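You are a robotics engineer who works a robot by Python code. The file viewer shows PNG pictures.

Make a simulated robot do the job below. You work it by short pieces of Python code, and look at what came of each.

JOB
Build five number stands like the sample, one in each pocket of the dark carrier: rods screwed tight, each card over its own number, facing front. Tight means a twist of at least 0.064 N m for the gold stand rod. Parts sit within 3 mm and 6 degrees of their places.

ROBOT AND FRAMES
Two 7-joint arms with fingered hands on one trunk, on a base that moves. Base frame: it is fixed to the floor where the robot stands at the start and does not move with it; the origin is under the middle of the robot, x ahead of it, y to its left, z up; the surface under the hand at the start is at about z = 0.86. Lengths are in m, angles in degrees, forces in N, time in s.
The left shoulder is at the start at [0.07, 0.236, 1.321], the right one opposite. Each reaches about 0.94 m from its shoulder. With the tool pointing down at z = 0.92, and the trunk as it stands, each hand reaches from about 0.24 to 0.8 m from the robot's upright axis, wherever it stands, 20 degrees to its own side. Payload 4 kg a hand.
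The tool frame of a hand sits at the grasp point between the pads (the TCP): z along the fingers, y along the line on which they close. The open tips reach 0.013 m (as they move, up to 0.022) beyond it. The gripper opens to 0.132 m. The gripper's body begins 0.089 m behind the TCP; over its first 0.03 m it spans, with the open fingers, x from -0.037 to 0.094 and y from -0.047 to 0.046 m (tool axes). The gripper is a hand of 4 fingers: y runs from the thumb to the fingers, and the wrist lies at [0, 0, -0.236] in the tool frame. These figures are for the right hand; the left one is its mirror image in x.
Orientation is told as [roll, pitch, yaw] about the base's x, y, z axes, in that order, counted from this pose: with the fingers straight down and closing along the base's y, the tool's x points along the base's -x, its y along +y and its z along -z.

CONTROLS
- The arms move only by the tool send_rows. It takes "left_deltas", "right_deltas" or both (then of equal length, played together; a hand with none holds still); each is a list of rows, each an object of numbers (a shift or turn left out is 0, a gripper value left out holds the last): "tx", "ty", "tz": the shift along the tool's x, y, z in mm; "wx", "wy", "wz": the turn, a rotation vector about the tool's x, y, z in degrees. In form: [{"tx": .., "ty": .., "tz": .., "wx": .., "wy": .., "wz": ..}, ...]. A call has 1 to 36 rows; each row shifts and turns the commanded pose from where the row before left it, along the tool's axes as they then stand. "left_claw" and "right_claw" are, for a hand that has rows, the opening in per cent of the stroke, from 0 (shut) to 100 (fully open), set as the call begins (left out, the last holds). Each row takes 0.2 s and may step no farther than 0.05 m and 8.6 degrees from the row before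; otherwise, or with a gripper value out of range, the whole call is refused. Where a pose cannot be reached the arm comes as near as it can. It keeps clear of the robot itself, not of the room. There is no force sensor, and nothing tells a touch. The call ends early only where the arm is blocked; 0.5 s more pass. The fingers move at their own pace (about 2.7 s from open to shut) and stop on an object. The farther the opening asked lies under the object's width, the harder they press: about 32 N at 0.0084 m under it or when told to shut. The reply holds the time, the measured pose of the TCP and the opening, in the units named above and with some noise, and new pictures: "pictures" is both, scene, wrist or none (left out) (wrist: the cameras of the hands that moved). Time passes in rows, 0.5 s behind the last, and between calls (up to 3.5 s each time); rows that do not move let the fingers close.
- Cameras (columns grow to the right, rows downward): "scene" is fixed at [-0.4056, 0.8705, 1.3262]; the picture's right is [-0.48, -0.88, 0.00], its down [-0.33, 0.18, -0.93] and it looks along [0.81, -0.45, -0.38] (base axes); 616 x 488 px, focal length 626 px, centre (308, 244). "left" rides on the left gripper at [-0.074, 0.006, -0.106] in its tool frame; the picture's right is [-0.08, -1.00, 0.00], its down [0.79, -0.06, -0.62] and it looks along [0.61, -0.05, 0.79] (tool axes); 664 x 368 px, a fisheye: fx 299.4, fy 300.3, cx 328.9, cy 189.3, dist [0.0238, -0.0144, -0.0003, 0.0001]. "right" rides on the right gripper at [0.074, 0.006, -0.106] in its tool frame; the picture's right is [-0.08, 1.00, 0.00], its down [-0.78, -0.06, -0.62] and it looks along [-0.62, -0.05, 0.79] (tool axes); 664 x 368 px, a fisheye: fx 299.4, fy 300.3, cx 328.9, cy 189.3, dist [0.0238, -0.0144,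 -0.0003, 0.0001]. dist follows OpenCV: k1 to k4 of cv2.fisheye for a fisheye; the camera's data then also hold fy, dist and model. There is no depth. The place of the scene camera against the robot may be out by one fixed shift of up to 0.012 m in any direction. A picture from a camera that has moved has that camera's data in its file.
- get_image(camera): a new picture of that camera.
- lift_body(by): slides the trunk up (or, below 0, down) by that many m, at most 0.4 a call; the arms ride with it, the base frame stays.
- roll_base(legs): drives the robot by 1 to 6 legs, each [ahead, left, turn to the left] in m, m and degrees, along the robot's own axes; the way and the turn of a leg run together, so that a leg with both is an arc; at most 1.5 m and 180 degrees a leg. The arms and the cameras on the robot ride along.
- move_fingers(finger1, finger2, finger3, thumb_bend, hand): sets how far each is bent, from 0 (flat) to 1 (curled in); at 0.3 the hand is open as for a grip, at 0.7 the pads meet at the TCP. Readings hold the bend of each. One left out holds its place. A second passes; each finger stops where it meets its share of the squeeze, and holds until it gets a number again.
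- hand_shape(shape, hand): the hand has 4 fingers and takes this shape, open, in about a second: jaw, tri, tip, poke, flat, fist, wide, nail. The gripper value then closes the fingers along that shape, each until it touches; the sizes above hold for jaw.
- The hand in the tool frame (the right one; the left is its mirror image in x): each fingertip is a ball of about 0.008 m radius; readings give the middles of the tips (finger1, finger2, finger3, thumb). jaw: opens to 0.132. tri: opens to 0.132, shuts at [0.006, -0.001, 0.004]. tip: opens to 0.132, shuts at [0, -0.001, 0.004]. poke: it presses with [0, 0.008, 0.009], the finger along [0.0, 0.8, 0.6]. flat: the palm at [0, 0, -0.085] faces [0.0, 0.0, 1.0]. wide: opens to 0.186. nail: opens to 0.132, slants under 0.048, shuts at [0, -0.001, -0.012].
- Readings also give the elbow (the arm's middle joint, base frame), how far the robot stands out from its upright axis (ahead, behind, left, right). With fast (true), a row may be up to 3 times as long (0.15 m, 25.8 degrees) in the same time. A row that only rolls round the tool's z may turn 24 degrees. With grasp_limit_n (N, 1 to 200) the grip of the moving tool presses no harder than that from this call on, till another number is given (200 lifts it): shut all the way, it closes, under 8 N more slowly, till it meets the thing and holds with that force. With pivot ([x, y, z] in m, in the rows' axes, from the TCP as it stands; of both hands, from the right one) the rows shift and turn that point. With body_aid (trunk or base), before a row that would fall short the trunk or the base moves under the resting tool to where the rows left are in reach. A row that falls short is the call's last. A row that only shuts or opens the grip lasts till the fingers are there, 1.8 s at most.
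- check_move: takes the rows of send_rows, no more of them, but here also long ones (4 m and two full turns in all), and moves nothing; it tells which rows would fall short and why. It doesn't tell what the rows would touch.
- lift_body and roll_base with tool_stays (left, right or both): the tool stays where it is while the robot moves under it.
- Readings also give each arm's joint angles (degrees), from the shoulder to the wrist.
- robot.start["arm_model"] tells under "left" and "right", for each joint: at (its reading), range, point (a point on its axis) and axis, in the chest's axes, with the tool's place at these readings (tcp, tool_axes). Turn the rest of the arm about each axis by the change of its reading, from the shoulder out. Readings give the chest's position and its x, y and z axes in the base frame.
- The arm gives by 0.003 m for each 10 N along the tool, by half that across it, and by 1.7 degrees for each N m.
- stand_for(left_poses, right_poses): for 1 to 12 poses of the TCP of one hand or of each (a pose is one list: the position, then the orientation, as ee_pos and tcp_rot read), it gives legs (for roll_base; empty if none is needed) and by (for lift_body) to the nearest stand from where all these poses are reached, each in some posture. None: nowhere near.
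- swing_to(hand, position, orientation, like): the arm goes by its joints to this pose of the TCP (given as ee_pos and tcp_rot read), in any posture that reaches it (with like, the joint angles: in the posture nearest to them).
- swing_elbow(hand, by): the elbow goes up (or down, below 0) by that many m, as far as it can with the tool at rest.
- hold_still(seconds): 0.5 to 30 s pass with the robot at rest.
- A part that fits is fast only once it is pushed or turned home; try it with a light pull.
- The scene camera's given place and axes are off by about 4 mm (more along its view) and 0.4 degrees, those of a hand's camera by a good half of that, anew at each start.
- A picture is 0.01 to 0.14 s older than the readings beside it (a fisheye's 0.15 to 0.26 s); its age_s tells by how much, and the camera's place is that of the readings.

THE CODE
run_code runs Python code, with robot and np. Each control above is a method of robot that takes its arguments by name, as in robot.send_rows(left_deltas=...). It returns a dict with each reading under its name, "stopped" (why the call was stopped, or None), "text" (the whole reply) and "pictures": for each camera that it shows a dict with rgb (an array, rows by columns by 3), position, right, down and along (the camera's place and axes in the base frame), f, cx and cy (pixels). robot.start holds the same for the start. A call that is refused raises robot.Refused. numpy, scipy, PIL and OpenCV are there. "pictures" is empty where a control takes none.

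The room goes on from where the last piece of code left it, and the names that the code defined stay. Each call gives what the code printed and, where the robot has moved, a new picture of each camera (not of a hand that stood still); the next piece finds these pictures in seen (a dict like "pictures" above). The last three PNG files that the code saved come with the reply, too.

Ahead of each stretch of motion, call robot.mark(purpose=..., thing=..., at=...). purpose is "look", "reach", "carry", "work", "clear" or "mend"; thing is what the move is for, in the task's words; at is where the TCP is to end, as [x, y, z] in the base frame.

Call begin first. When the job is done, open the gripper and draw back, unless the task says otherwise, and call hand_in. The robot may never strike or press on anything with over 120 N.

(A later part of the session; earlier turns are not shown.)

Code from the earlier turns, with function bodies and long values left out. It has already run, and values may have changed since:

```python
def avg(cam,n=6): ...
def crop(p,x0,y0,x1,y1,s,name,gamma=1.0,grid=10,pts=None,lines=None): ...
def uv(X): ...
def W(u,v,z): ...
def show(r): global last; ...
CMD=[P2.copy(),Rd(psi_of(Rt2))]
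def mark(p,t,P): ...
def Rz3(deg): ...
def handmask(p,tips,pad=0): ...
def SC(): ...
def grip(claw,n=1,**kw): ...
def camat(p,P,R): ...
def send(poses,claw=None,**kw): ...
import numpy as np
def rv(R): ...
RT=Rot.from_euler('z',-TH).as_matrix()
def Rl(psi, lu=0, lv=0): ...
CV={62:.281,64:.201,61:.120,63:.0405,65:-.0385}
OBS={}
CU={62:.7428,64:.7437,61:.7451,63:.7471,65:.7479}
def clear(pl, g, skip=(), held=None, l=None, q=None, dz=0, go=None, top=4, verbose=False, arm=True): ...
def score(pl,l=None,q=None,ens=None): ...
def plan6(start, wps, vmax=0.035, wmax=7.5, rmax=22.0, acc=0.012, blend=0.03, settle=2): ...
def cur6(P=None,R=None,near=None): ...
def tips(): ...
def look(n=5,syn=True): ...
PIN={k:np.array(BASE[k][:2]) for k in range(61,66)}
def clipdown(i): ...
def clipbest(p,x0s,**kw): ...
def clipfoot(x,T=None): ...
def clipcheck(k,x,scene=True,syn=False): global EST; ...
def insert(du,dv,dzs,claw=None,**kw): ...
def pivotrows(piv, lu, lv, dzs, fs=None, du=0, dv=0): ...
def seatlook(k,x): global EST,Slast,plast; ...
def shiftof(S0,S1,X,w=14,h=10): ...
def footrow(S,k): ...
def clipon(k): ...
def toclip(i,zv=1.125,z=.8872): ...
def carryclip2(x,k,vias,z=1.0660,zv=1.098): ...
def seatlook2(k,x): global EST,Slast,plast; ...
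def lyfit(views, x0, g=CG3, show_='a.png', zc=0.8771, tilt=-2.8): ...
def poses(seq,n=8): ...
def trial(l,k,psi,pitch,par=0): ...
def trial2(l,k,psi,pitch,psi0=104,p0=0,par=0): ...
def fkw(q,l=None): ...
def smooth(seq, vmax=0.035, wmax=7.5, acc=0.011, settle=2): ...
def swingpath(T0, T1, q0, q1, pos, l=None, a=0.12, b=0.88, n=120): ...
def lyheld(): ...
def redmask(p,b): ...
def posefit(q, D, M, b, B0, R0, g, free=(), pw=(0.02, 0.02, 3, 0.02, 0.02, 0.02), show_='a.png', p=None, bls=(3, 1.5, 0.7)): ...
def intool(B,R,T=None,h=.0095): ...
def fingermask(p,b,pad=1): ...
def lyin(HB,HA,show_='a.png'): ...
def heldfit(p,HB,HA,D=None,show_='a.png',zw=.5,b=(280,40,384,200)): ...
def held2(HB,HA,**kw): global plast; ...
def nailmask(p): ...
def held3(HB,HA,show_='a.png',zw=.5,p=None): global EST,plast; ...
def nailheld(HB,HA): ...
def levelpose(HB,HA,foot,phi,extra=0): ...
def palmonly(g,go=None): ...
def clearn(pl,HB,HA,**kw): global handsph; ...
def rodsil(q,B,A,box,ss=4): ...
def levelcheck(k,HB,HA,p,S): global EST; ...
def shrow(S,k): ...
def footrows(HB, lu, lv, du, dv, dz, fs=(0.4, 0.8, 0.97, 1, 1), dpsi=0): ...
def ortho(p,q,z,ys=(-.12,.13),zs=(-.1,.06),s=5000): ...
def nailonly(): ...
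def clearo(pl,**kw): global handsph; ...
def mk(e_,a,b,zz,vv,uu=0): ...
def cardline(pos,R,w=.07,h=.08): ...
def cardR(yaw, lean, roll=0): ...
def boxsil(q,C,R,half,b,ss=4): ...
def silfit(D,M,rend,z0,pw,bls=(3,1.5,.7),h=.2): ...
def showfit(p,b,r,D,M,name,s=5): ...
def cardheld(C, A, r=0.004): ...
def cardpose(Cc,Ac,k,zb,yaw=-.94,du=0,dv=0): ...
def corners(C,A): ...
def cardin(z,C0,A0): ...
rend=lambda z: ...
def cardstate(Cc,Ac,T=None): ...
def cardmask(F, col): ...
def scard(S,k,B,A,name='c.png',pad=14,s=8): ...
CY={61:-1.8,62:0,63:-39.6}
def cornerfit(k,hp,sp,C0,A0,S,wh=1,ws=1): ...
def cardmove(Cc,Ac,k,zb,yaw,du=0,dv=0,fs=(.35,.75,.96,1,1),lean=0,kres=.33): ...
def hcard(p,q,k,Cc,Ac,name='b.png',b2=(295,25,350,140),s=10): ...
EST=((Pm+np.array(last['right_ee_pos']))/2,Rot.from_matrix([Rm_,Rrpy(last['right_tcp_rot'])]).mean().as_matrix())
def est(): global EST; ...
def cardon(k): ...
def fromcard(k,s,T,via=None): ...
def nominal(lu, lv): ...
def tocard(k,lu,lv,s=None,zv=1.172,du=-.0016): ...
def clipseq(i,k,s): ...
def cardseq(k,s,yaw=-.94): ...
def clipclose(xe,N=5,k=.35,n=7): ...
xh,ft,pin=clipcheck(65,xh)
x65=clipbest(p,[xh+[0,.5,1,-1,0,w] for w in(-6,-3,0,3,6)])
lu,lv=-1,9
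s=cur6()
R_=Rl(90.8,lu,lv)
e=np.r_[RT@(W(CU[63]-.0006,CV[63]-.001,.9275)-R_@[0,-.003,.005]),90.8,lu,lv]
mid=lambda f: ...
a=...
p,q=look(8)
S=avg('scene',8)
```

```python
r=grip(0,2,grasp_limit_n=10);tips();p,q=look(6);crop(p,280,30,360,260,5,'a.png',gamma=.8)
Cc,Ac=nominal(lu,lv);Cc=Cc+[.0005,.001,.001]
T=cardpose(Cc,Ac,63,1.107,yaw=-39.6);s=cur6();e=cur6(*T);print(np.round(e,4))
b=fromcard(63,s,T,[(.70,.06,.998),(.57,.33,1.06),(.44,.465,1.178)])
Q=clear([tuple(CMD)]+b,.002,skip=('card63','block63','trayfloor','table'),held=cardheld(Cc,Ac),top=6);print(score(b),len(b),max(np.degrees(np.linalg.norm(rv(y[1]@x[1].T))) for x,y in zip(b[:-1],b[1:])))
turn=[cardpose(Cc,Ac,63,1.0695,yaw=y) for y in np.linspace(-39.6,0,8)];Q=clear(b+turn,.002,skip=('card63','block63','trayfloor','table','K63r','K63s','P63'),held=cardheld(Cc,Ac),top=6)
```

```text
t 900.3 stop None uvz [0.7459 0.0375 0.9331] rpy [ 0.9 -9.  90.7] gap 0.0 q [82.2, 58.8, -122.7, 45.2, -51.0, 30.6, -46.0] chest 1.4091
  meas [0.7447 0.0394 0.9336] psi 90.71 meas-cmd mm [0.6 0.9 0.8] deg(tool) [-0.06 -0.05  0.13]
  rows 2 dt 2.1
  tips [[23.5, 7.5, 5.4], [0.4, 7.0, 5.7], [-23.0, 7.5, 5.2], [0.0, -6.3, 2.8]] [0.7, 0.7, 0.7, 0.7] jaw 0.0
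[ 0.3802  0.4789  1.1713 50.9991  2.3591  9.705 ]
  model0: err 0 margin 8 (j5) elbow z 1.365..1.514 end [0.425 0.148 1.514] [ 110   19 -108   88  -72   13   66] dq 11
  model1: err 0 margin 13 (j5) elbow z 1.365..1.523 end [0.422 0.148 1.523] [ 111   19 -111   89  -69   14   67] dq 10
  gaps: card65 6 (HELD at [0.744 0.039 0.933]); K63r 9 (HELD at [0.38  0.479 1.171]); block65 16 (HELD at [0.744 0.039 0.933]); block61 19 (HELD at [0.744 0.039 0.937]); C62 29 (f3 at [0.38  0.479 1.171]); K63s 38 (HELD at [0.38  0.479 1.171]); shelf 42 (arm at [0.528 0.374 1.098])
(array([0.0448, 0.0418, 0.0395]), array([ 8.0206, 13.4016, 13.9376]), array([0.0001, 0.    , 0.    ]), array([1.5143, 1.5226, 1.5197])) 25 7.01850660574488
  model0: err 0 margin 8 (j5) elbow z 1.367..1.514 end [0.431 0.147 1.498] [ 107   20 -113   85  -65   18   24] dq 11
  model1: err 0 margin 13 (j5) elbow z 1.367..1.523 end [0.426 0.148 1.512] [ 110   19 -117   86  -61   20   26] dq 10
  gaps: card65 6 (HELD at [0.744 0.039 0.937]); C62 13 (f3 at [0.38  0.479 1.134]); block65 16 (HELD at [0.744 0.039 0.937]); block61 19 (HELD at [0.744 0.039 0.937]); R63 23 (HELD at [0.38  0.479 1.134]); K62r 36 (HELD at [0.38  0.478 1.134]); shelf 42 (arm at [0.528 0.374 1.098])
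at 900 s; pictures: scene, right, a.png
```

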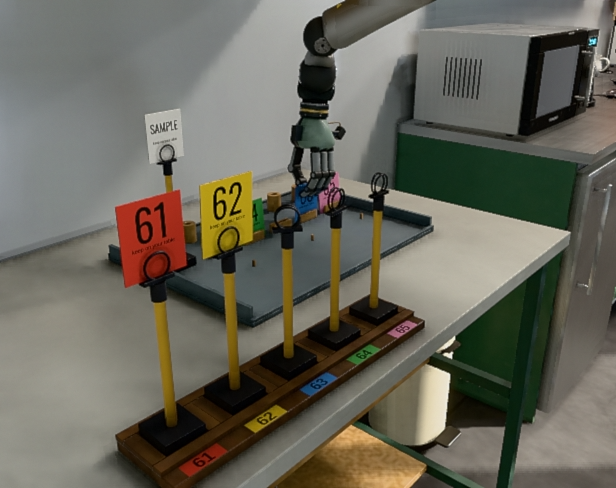

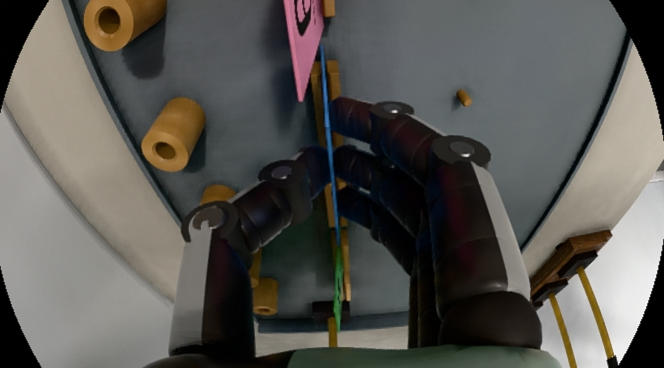

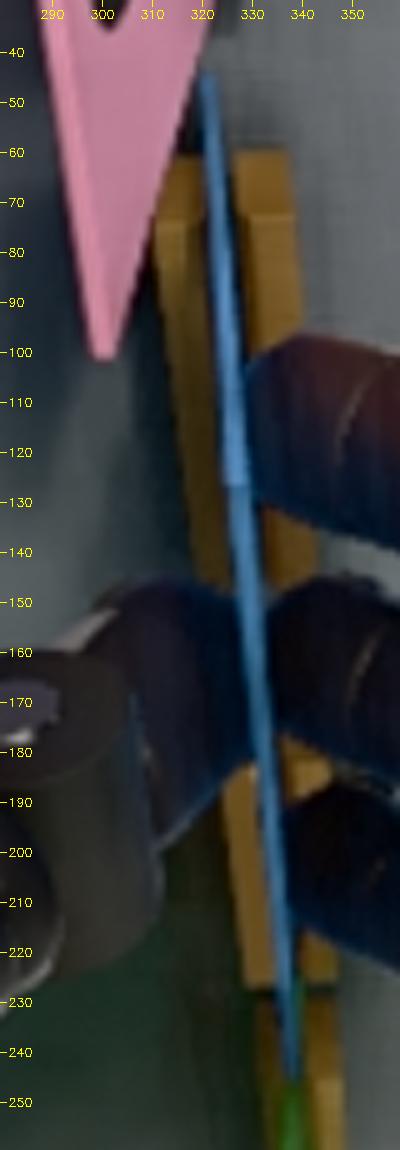

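```python
Cc=Cc+[0,.002,0];T=cardpose(Cc,Ac,63,1.107,yaw=-39.6)
b=fromcard(63,s,T,[(.70,.06,.998),(.57,.33,1.06),(.44,.465,1.178)])
mark('carry','card 63',T[0]-[0,0,.038])
r=send(b);tips();OBS.pop('card63')
p,q=look(8);S=avg('scene',8)
B,A=cardstate(Cc,Ac);hcard(p,q,63,Cc,Ac,b2=(290,30,355,260),s=5);scard(S,63,B,A);
```

```text
t 906.4 stop None uvz [0.3809 0.4772 1.1724] rpy [ 4.3 -8.8 50.9] gap 0.0 q [110.3, 20.3, -108.3, 89.4, -71.3, 12.8, 66.1] chest 1.4113
  meas [0.3816 0.477  1.1723] psi 51.47 meas-cmd mm [-0.2 -0.7  1.1] deg(tool) [ 0.18  0.14 -0.16]
  rows 25 dt 6.1
  tips [[23.5, 7.5, 5.4], [0.4, 7.0, 5.7], [-23.0, 7.5, 5.2], [0.0, -6.3, 2.8]] [0.7, 0.7, 0.7, 0.7] jaw 0.0
  bottom middle [0.3811 0.4775 1.1081] lean 0.03 roll 0.2 yaw -39.41
at 906 s; pictures: scene, right, b.png, c.png
```

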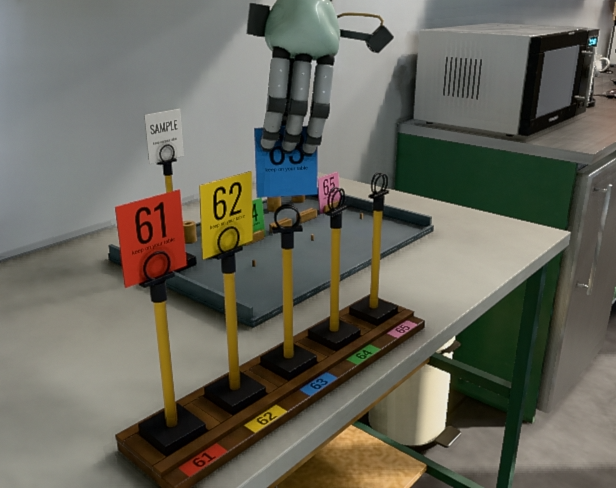

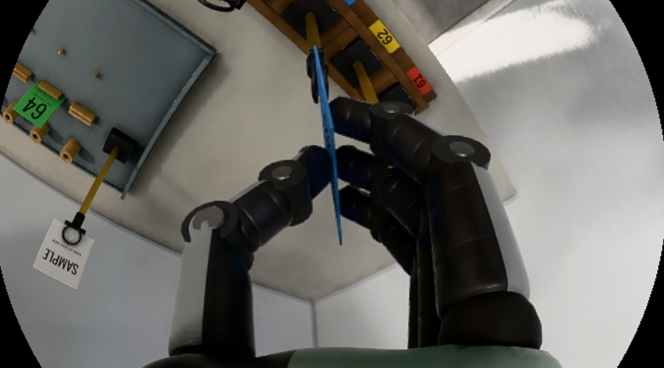

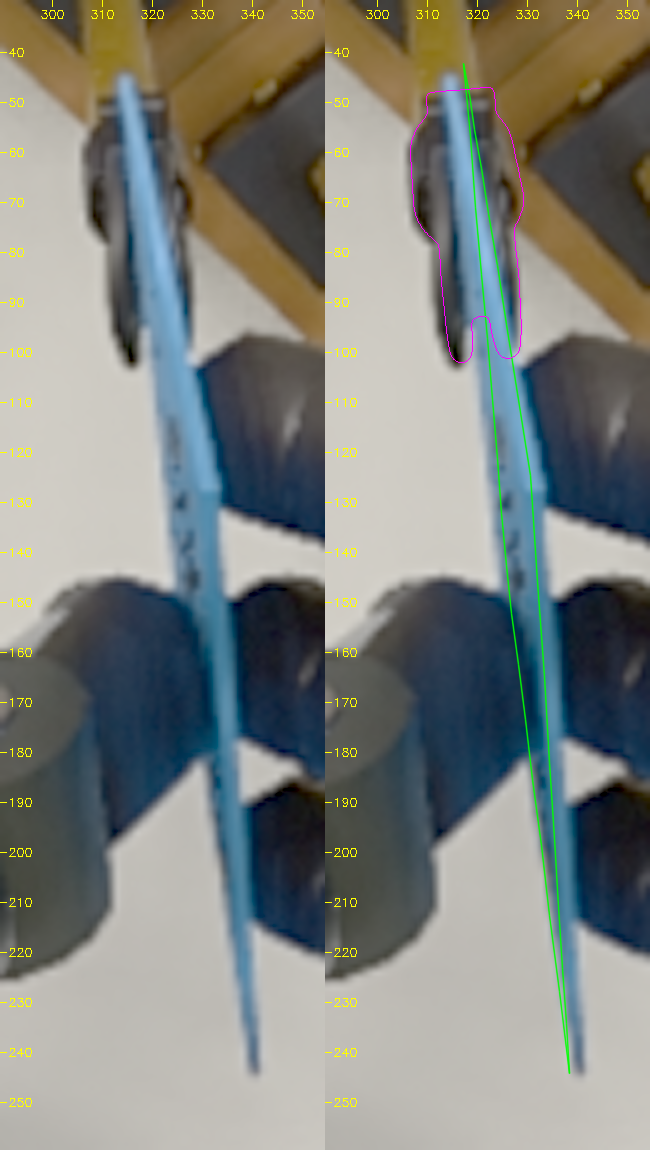

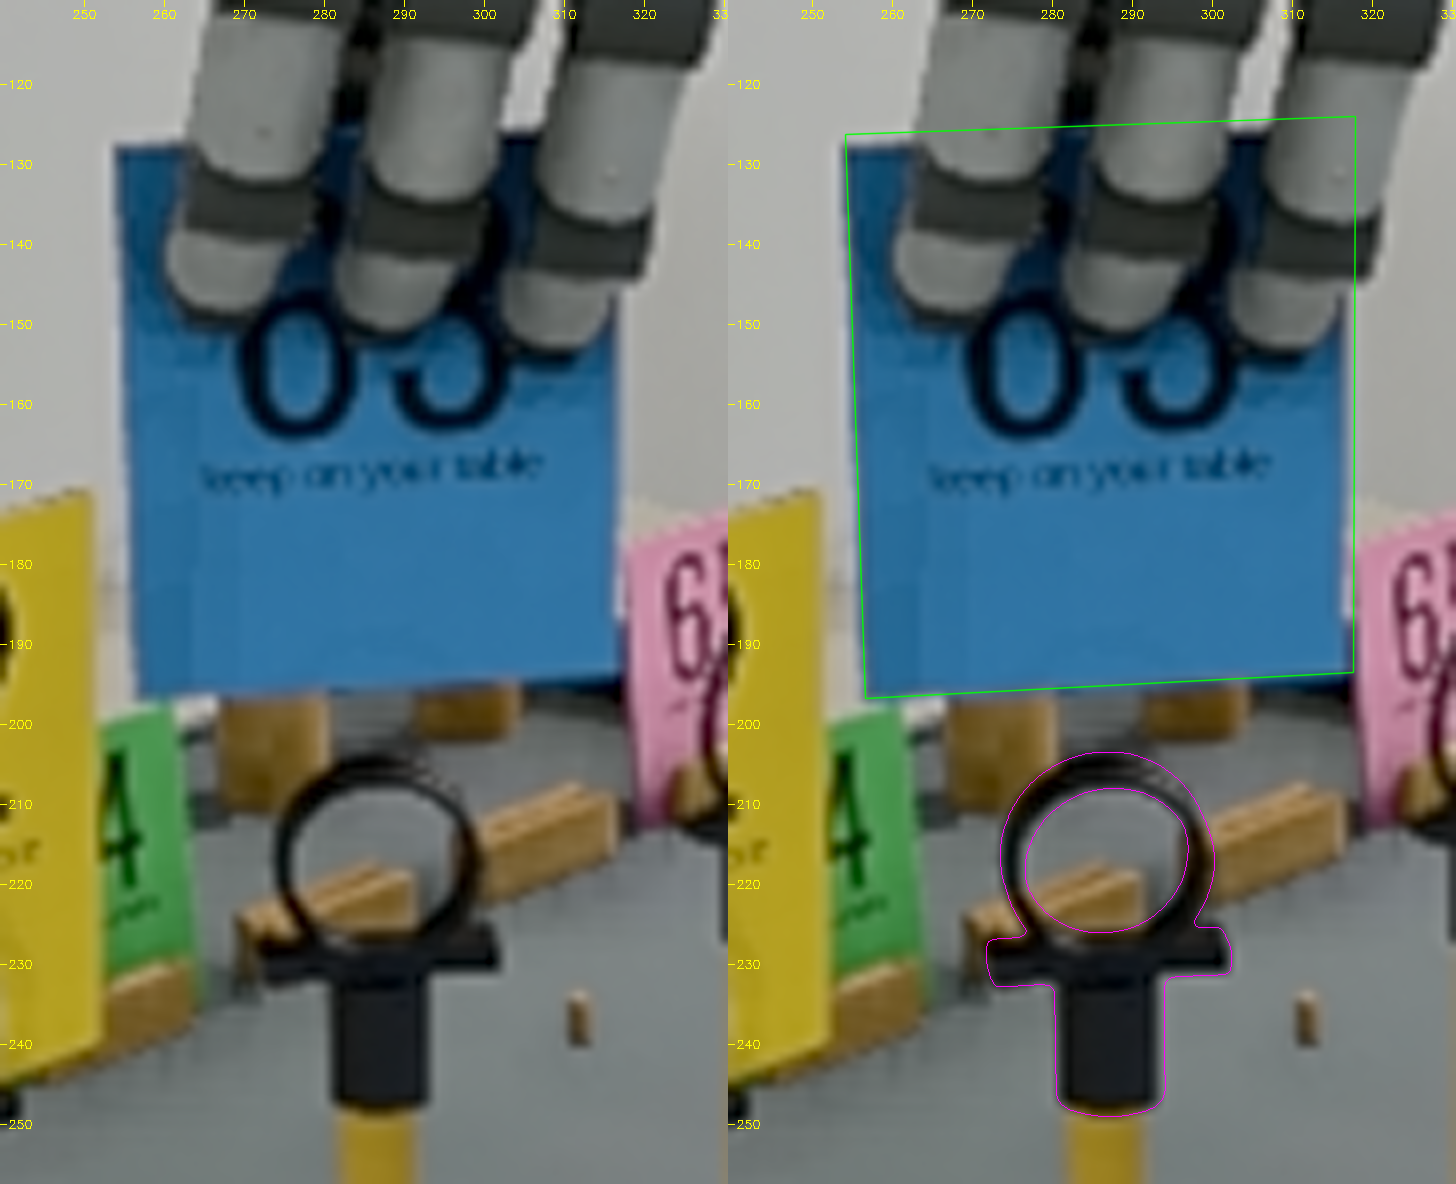

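```python
Cc,Ac=cornerfit(63,{0:(314.5,44.3),1:(331.6,127.3),2:(340.5,244.5)},{2:(253.8,127.7),3:(256.5,196.8),0:(316.5,194)},Cc,Ac,S)
B,A=cardstate(Cc,Ac);print(PIN[63])
pl=cardmove(Cc,Ac,63,1.1005,-39.4,.0003,0);print(np.round(cur6(*pl[-1]),4))
r=send(pl)
p,q=look(8);S=avg('scene',8)
B,A=cardstate(Cc,Ac);hcard(p,q,63,Cc,Ac,b2=(290,30,345,135),s=10);scard(S,63,B,A,s=7);
```

```text
z [-0.99  0.12  0.36 -0.18 -1.3   0.65 -0.57] res [-0.  -0.3  0.  -0.2  0.   0.2 -0.5 -0.3 -0.6  0.5  0.2 -0.3]
  bottom middle [0.3826 0.4774 1.108 ] lean -0.87 roll 1.16 yaw -38.76
[0.3817 0.4783]
[ 0.382   0.4771  1.1641 50.314   1.6009 10.7893]
t 907.5 stop None uvz [0.3815 0.4766 1.1638] rpy [ 5.5 -9.5 50.1] gap 0.0 q [109.2, 21.8, -108.1, 90.7, -69.9, 11.2, 66.8] chest 1.4113
  meas [0.382  0.4773 1.1634] psi 50.83 meas-cmd mm [ 0.   0.3 -0.7] deg(tool) [ 0.24 -0.05 -0.1 ]
  rows 5 dt 1.1
  bottom middle [0.3825 0.4787 1.0992] lean -0.27 roll -0.09 yaw -39.4
at 908 s; pictures: scene, right, b.png, c.png
```

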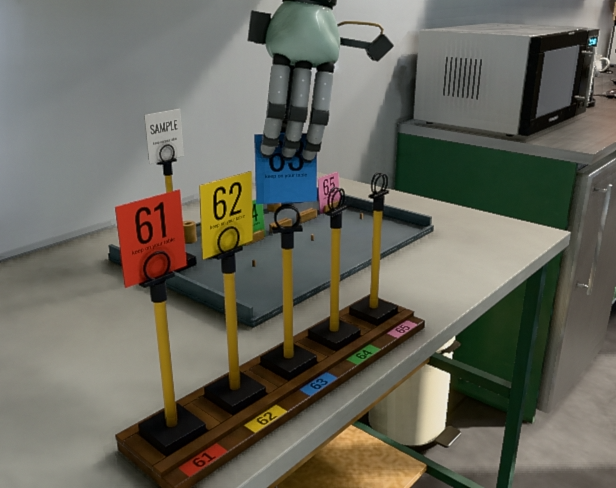

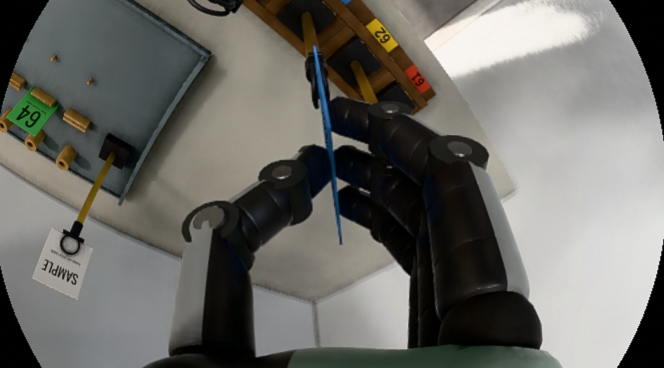

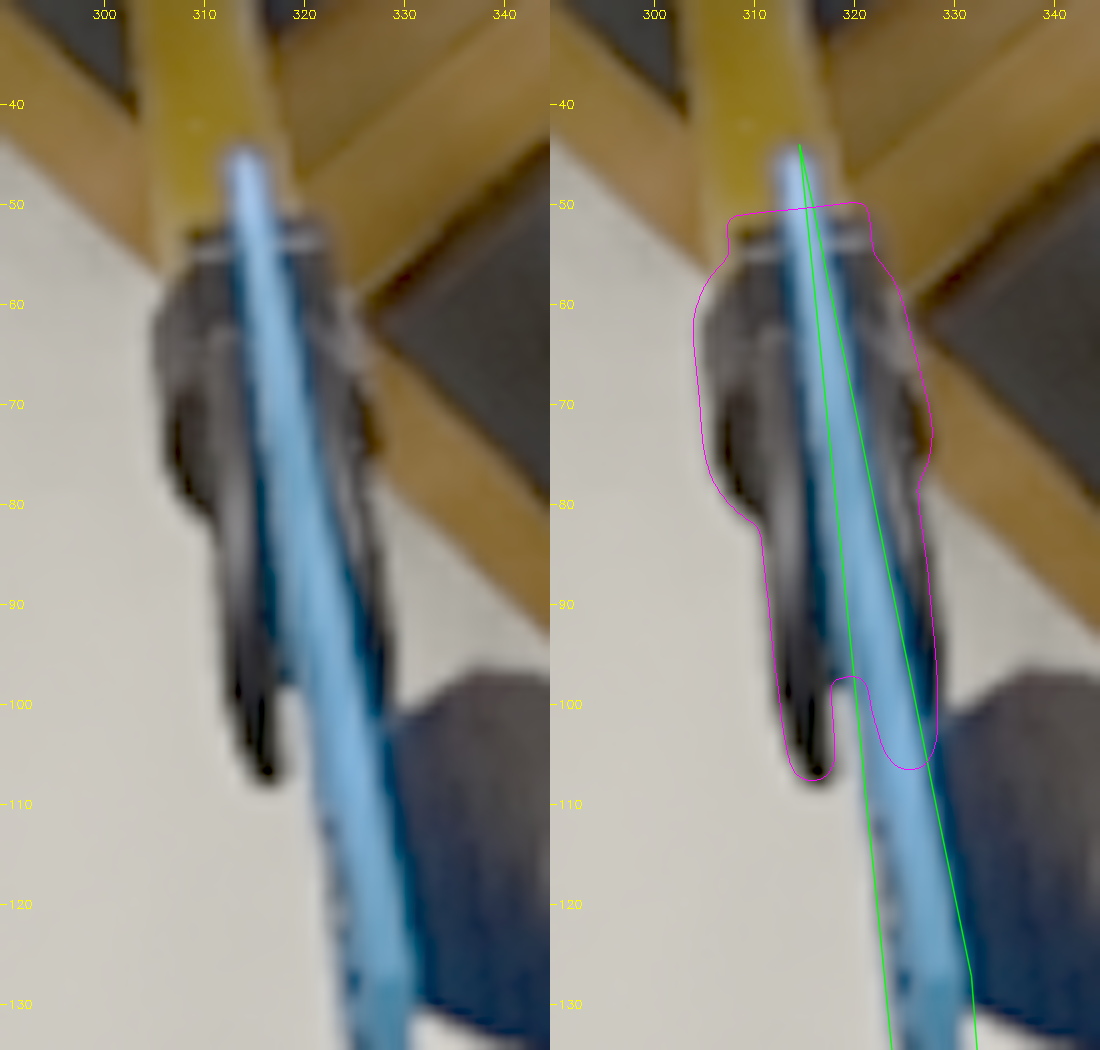

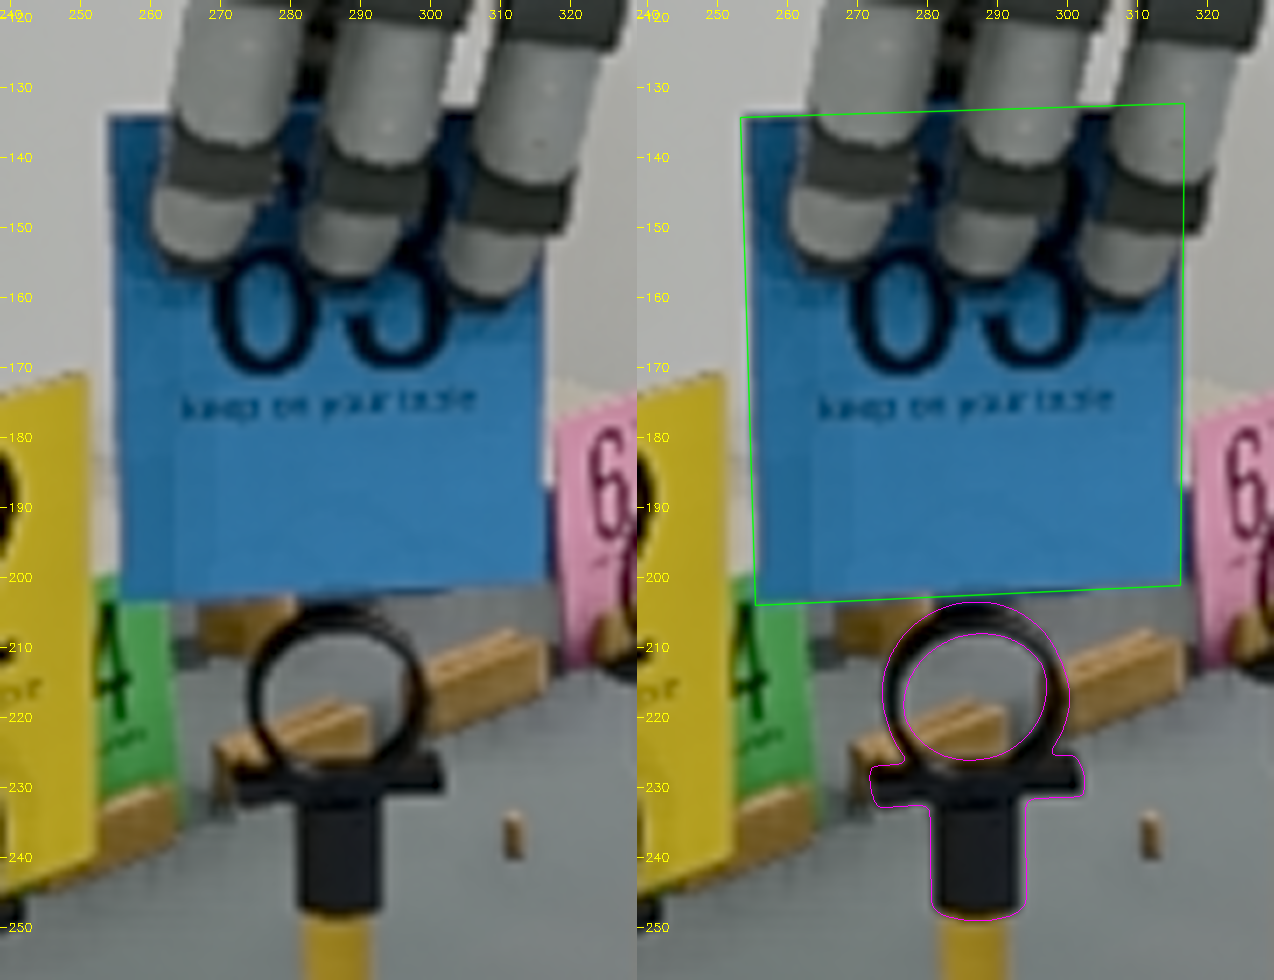

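```python
mark('work','card 63',CMD[0]-[0,0,.030])
r=insert(-.0007,-.0007,[.002,.006,.011,.017,.023,.028,.0298,.030]);tips()
p=avg('right',8);S=avg('scene',8);est();q=camat(p,*EST)
B,A=cardstate(Cc,Ac);hcard(p,q,63,Cc,Ac,b2=(290,30,355,260),s=5);scard(S,63,B,A,s=7);print(footrow(S,63))
```

```text
t 909.3 stop None uvz [0.381  0.4749 1.1339] rpy [ 5.5 -9.6 50.1] gap 0.0 q [106.8, 21.8, -110.0, 91.1, -67.1, 8.8, 67.2] chest 1.4117
  meas [0.3809 0.4762 1.1332] psi 50.9 meas-cmd mm [-0.3 -0.2 -0.7] deg(tool) [ 0.18 -0.02 -0.11]
  rows 8 dt 1.8
  tips [[23.5, 7.5, 5.4], [0.4, 7.0, 5.7], [-23.0, 7.5, 5.2], [0.0, -6.3, 2.8]] [0.71, 0.7, 0.7, 0.7] jaw 0.0
  bottom middle [0.3817 0.4773 1.0692] lean -0.31 roll -0.13 yaw -39.37
2.0
at 909 s; pictures: scene, right, b.png, c.png
```

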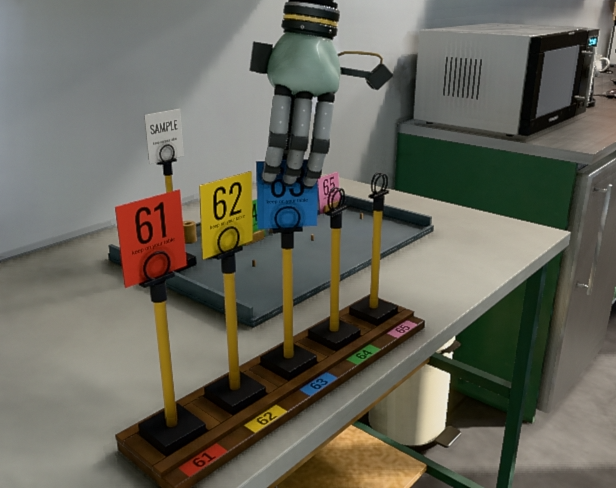

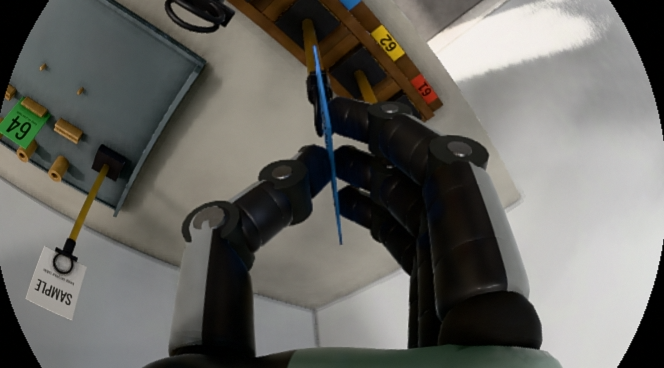

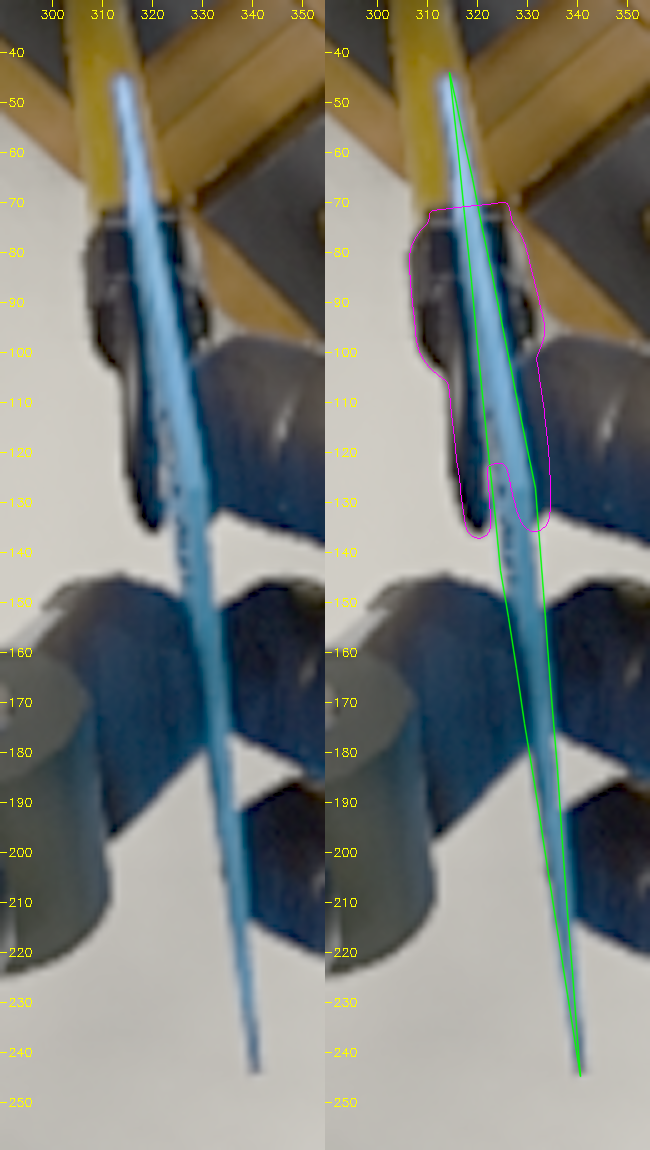

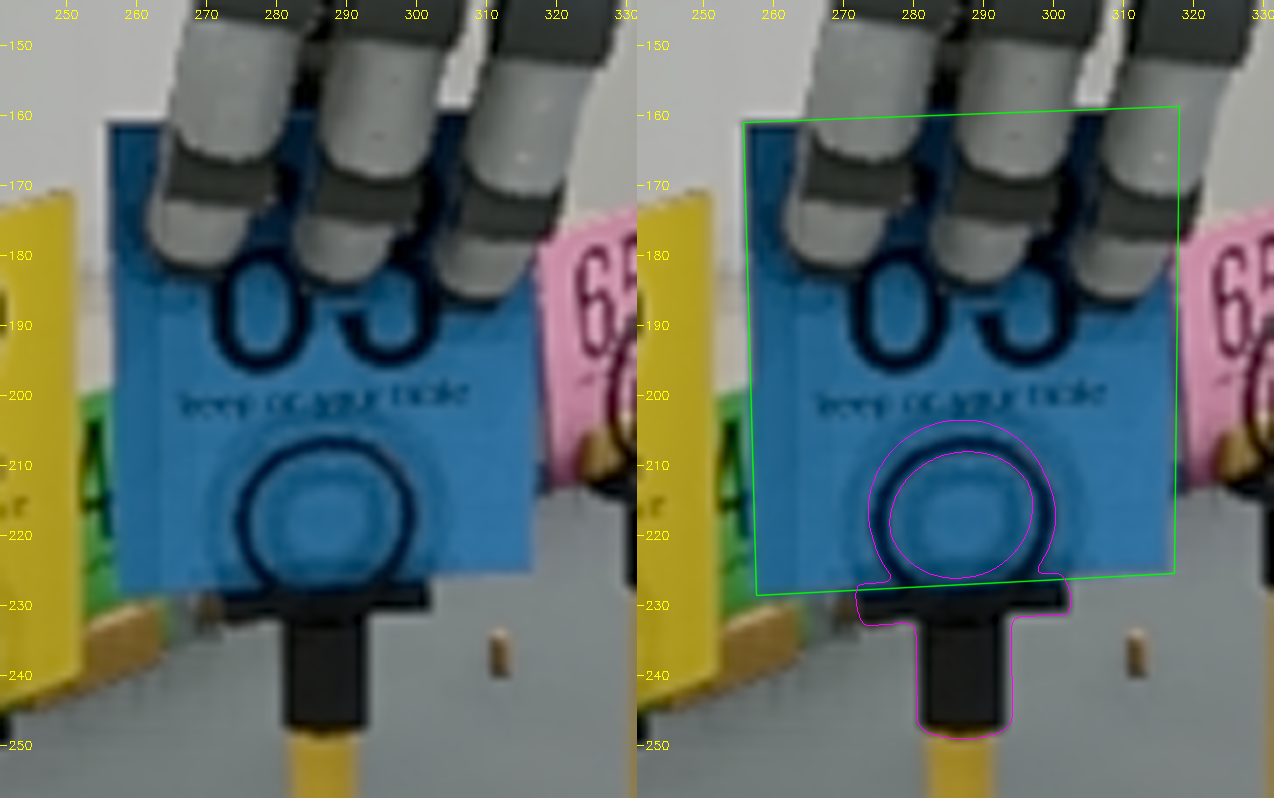

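```python
def turnrows(Cc,Ac,deg,dz=0,n=9):
    P,R=CMD[0].copy(),CMD[1].copy();C=P+R@Cc;out=[]
    for t in np.arange(1,n+1)/n:
        f=t*t*(3-2*t);R2=Rz3(f*deg)@R;out.append((C-R2@Cc+[0,0,dz*min(1,3*t)],R2))
    return out+[out[-1]]
pl=turnrows(Cc,Ac,38.6,.0006,n=10);print(score(pl),np.round(cur6(*pl[-1]),4))
mark('work','card 63',pl[-1][0])
r=send(pl);tips();CY[63]=-1
p=avg('right',8);S=avg('scene',8);est();q=camat(p,*EST)
B,A=cardstate(Cc,Ac);hcard(p,q,63,Cc,Ac,b2=(290,30,355,260),s=5);scard(S,63,B,A,s=7);print(footrow(S,63));crop(p,295,35,345,145,11,'a.png',gamma=.45);
```

```text
(array([0.0806, 0.0823, 0.0807]), array([16.9896, 17.1114, 17.029 ]), array([0., 0., 0.]), array([1.4981, 1.509 , 1.4993])) [ 0.3823  0.4764  1.1345 88.9621 -5.4183  9.4622]
t 911.5 stop None uvz [0.3819 0.4745 1.1362] rpy [ 5.7 -9.3 88.3] gap 0.0 q [109.2, 21.5, -115.4, 86.9, -61.2, 20.0, 26.7] chest 1.4118
  meas [0.3815 0.4772 1.135 ] psi 89.08 meas-cmd mm [-0.8  0.8  0.4] deg(tool) [0.01 0.1  0.34]
  rows 11 dt 2.2
  tips [[23.5, 7.5, 5.4], [0.4, 7.0, 5.7], [-23.0, 7.5, 5.2], [0.0, -6.3, 2.8]] [0.71, 0.7, 0.7, 0.7] jaw 0.0
  bottom middle [0.381  0.4775 1.0712] lean 0.06 roll -0.07 yaw -1.15
2.15
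at 912 s; pictures: scene, right, b.png, c.png, a.png
```

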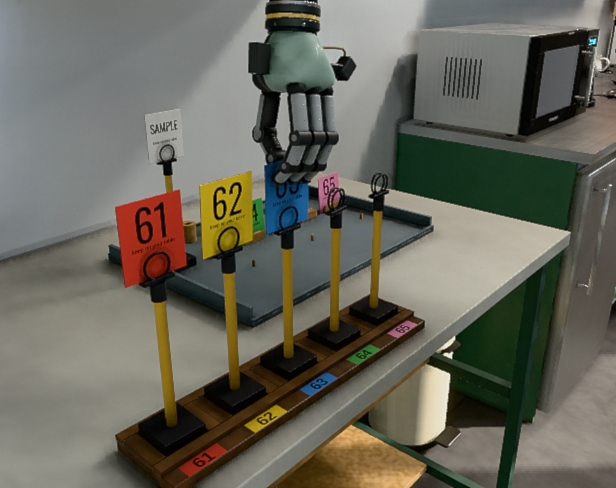

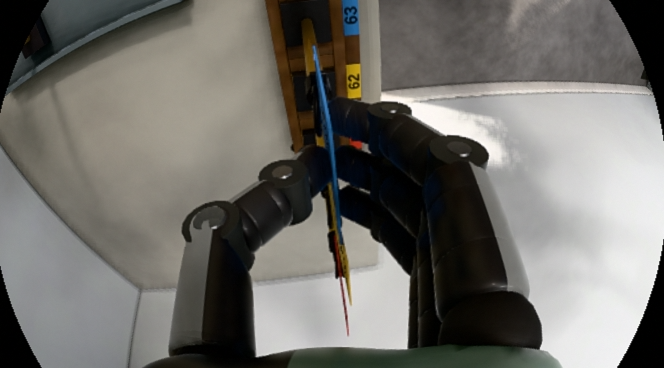

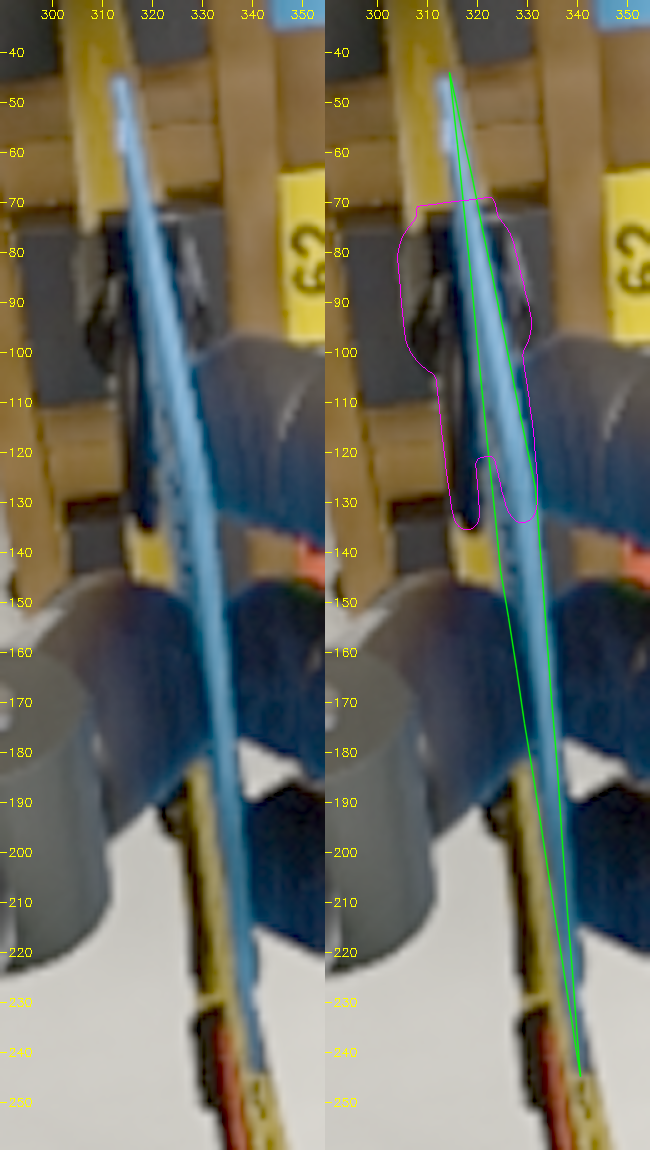

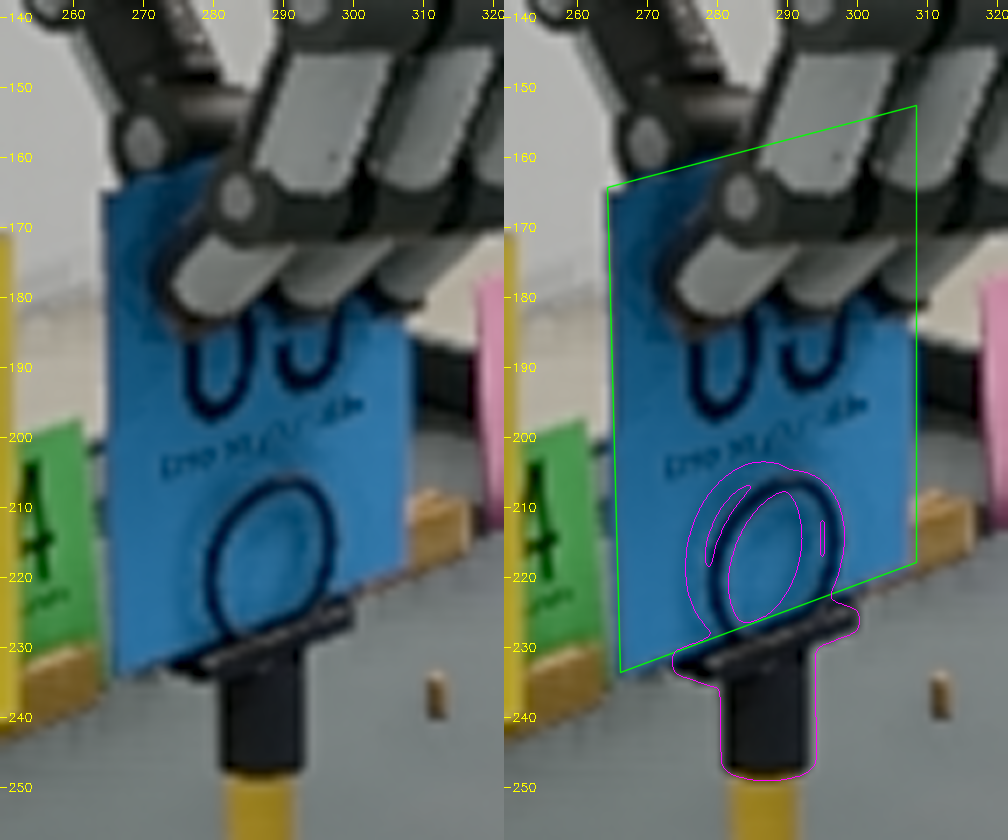

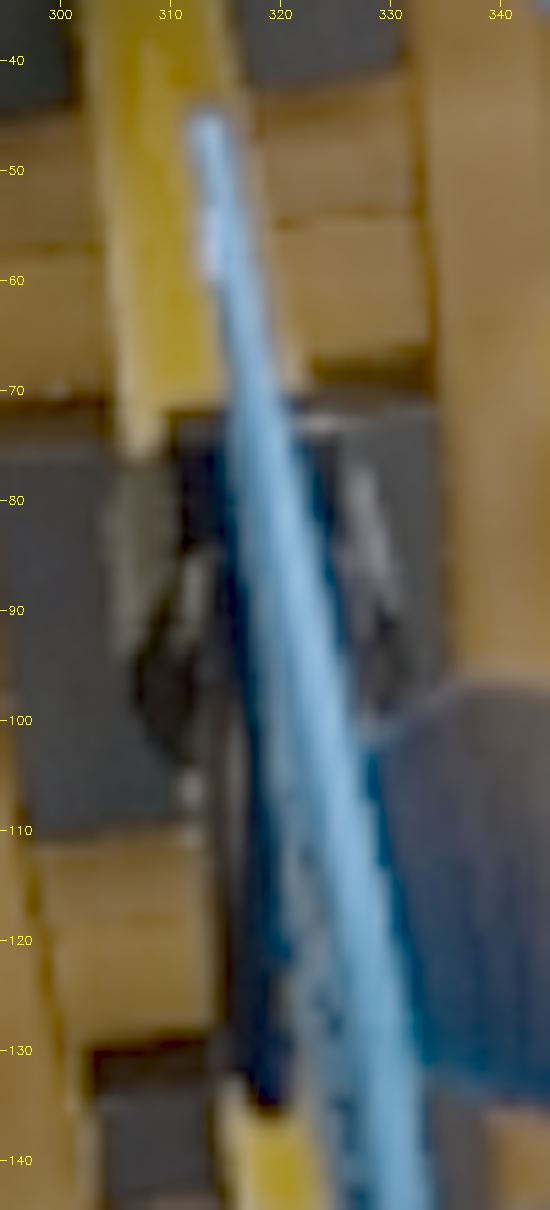

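```python
P,R=CMD[0].copy(),CMD[1].copy();C=P+R@Cc;R2=Rz3(1.2)@R
r=send([(C-R2@Cc+W(.0002,.0002,-z),R2) for z in(.0008,.0022,.0036,.0036)]);tips()
p=avg('right',8);S=avg('scene',8);est();q=camat(p,*EST)
B,A=cardstate(Cc,Ac);hcard(p,q,63,Cc,Ac,b2=(295,35,345,145),s=11);scard(S,63,B,A,s=7);print(footrow(S,63))
```

```text
t 912.4 stop None uvz [0.3818 0.476  1.1338] rpy [ 5.6 -9.3 89.6] gap 0.0 q [109.1, 21.2, -115.7, 86.3, -61.1, 20.3, 25.3] chest 1.412
  meas [0.3829 0.4765 1.1335] psi 90.23 meas-cmd mm [ 0.3 -0.1  2.6] deg(tool) [0.01 0.06 0.39]
  rows 4 dt 0.9
  tips [[23.3, 6.3, 5.0], [0.4, 7.0, 5.7], [-23.0, 7.5, 5.2], [0.0, -6.3, 2.8]] [0.71, 0.7, 0.7, 0.7] jaw 0.0
  bottom middle [0.3816 0.4779 1.0693] lean 0.01 roll -0.08 yaw 0.06
2.15
at 912 s; pictures: scene, b.png, c.png
```

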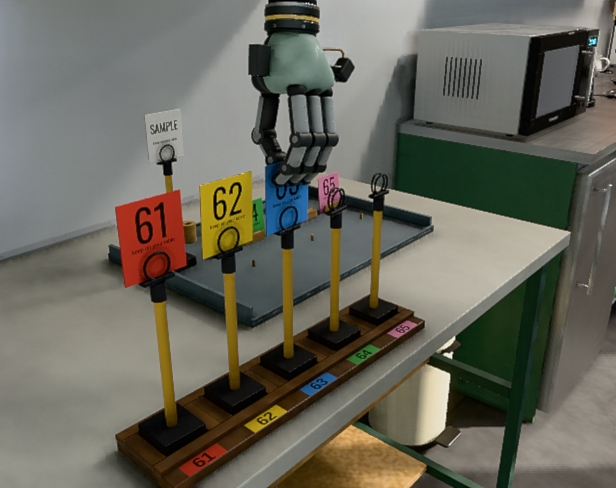

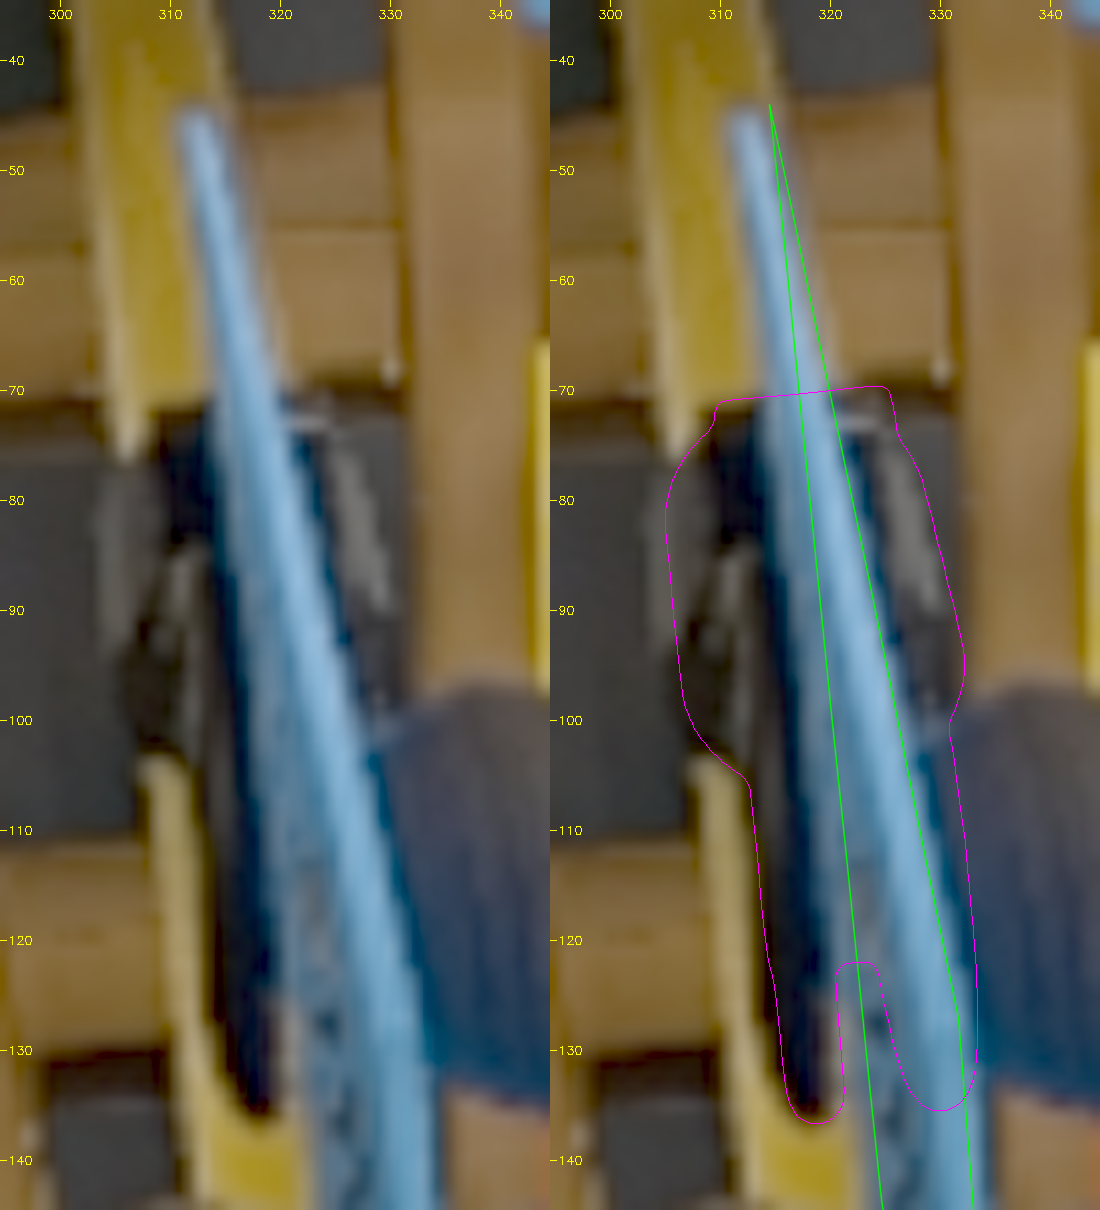

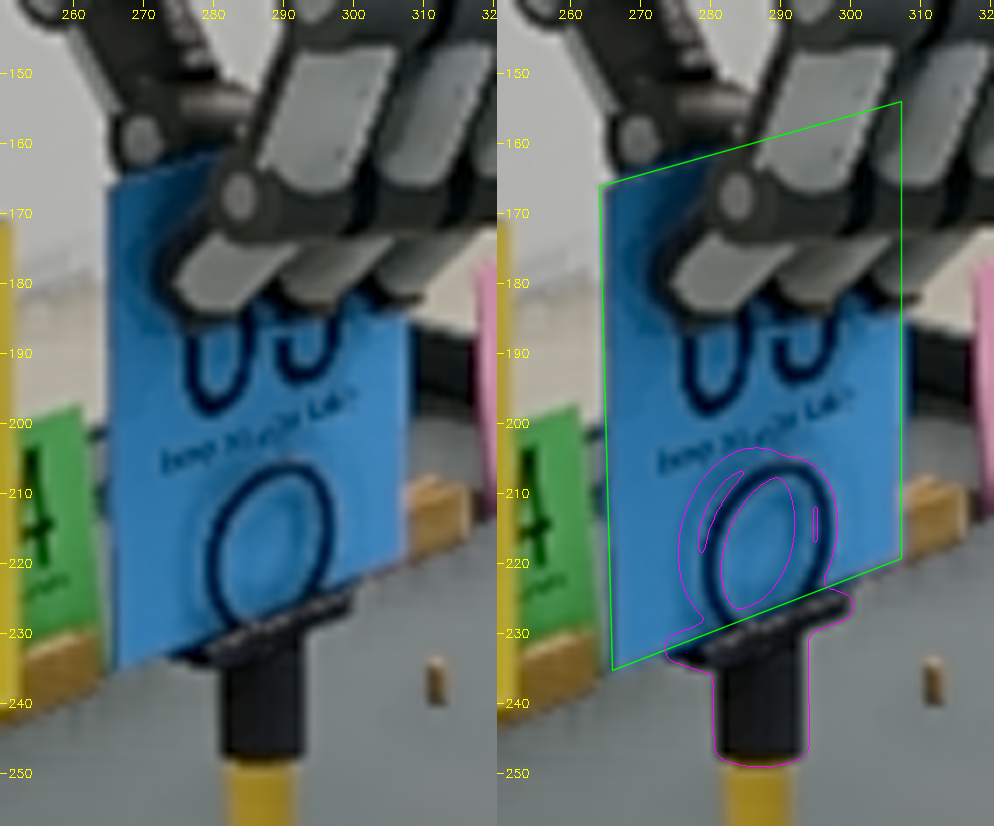

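```python
mark('clear','card 63',CMD[0]+[0,0,.05])
r=insert(0,0,[-.001,-.0015,-.0015,-.0015],22);tips();cardon(63);clipon(63)
p=avg('right',8);S=avg('scene',8);est();q=camat(p,*EST)
def cardcheck(k,s=7):
    B=np.array([*PIN[k],1.0687])+[.0003,0,0];A=RT@cardR(-.94,0);Cs,As=EST[1].T@(W(*(B+.04*A[:,2]))-EST[0]),EST[1].T@RT.T@A
    hcard(p,q,k,Cs,As,b2=(285,30,365,260),s=5);scard(S,k,B,A,s=s)
cardcheck(63)
def tocard2(k,vias,zv=1.186,du=-.0006,dv=-.001):
    s=cur6();R_=Rl(90.8,lu,lv);e=np.r_[RT@(W(CU[k]+du,CV[k]+dv,.9275)-R_@[0,-.003,.005]),90.8,lu,lv];mid=lambda f:s[3:]+f*(e[3:]-s[3:])
    return plan6(s,[(s[0],s[1]-.002,zv,*s[3:])]+[(*v,*mid((i+.5)/len(vias))) for i,v in enumerate(vias)]+[(e[0]-.035,e[1]+.012,.988,*e[3:]),(e[0],e[1],.975,*e[3:]),tuple(e)],vmax=.04,acc=.009,blend=.03),e
a,e=tocard2(64,[(.457,.445,1.17),(.60,.30,1.04)]);Q=clear([tuple(CMD)]+a,.028,skip=('card64',),top=6);print(score(a),len(a));clear(a[3:-4],.028,arm=False)
```

```text
t 913.7 stop None uvz [0.3824 0.4757 1.1326] rpy [ 5.8 -9.2 89.4] gap 0.0247 q [109.0, 21.2, -115.7, 86.3, -61.1, 20.3, 25.3] chest 1.4112
  meas [0.382  0.4763 1.1324] psi 90.26 meas-cmd mm [-0.6 -0.4 -0. ] deg(tool) [0.03 0.13 0.35]
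  rows 4 dt 1.3
  tips [[23.0, 20.1, 4.6], [-0.4, 21.4, 5.4], [-23.1, 23.1, 4.7], [0.0, -21.1, 4.1]] [0.63, 0.62, 0.62, 0.63] jaw 0.0247
  model0: err 0 margin 16 (j3) elbow z 1.345..1.532 end [0.475 0.053 1.345] [  81   37 -130   30  -47   39  -32] dq 11
  model1: err 0 margin 18 (j3) elbow z 1.343..1.539 end [0.474 0.054 1.343] [  80   37 -129   29  -48   39  -33] dq 12
  gaps: C63 9 (f1 at [0.383 0.476 1.156]); K63r 26 (thumb at [0.383 0.477 1.132]); C62 30 (f3 at [0.383 0.477 1.132]); shelf 32 (arm at [0.579 0.321 1.059]); block64 33 (f1 at [0.74  0.199 0.932]); block61 44 (f1 at [0.74  0.199 0.932])
(array([0.0367, 0.037 , 0.0381]), array([15.4668, 17.884 , 19.3149]), array([0.0002, 0.    , 0.0001]), array([1.3455, 1.3432, 1.3382])) 22
  gaps: card64 8 (thumb at [0.739 0.2   0.956]); C63 15 (f1 at [0.411 0.463 1.179]); C62 45 (f3 at [0.398 0.469 1.182]); block64 49 (f1 at [0.74  0.199 0.95 ]); shelf 89 (wrist at [0.467 0.433 1.159])
at 914 s; pictures: scene, right, b.png, c.png
```

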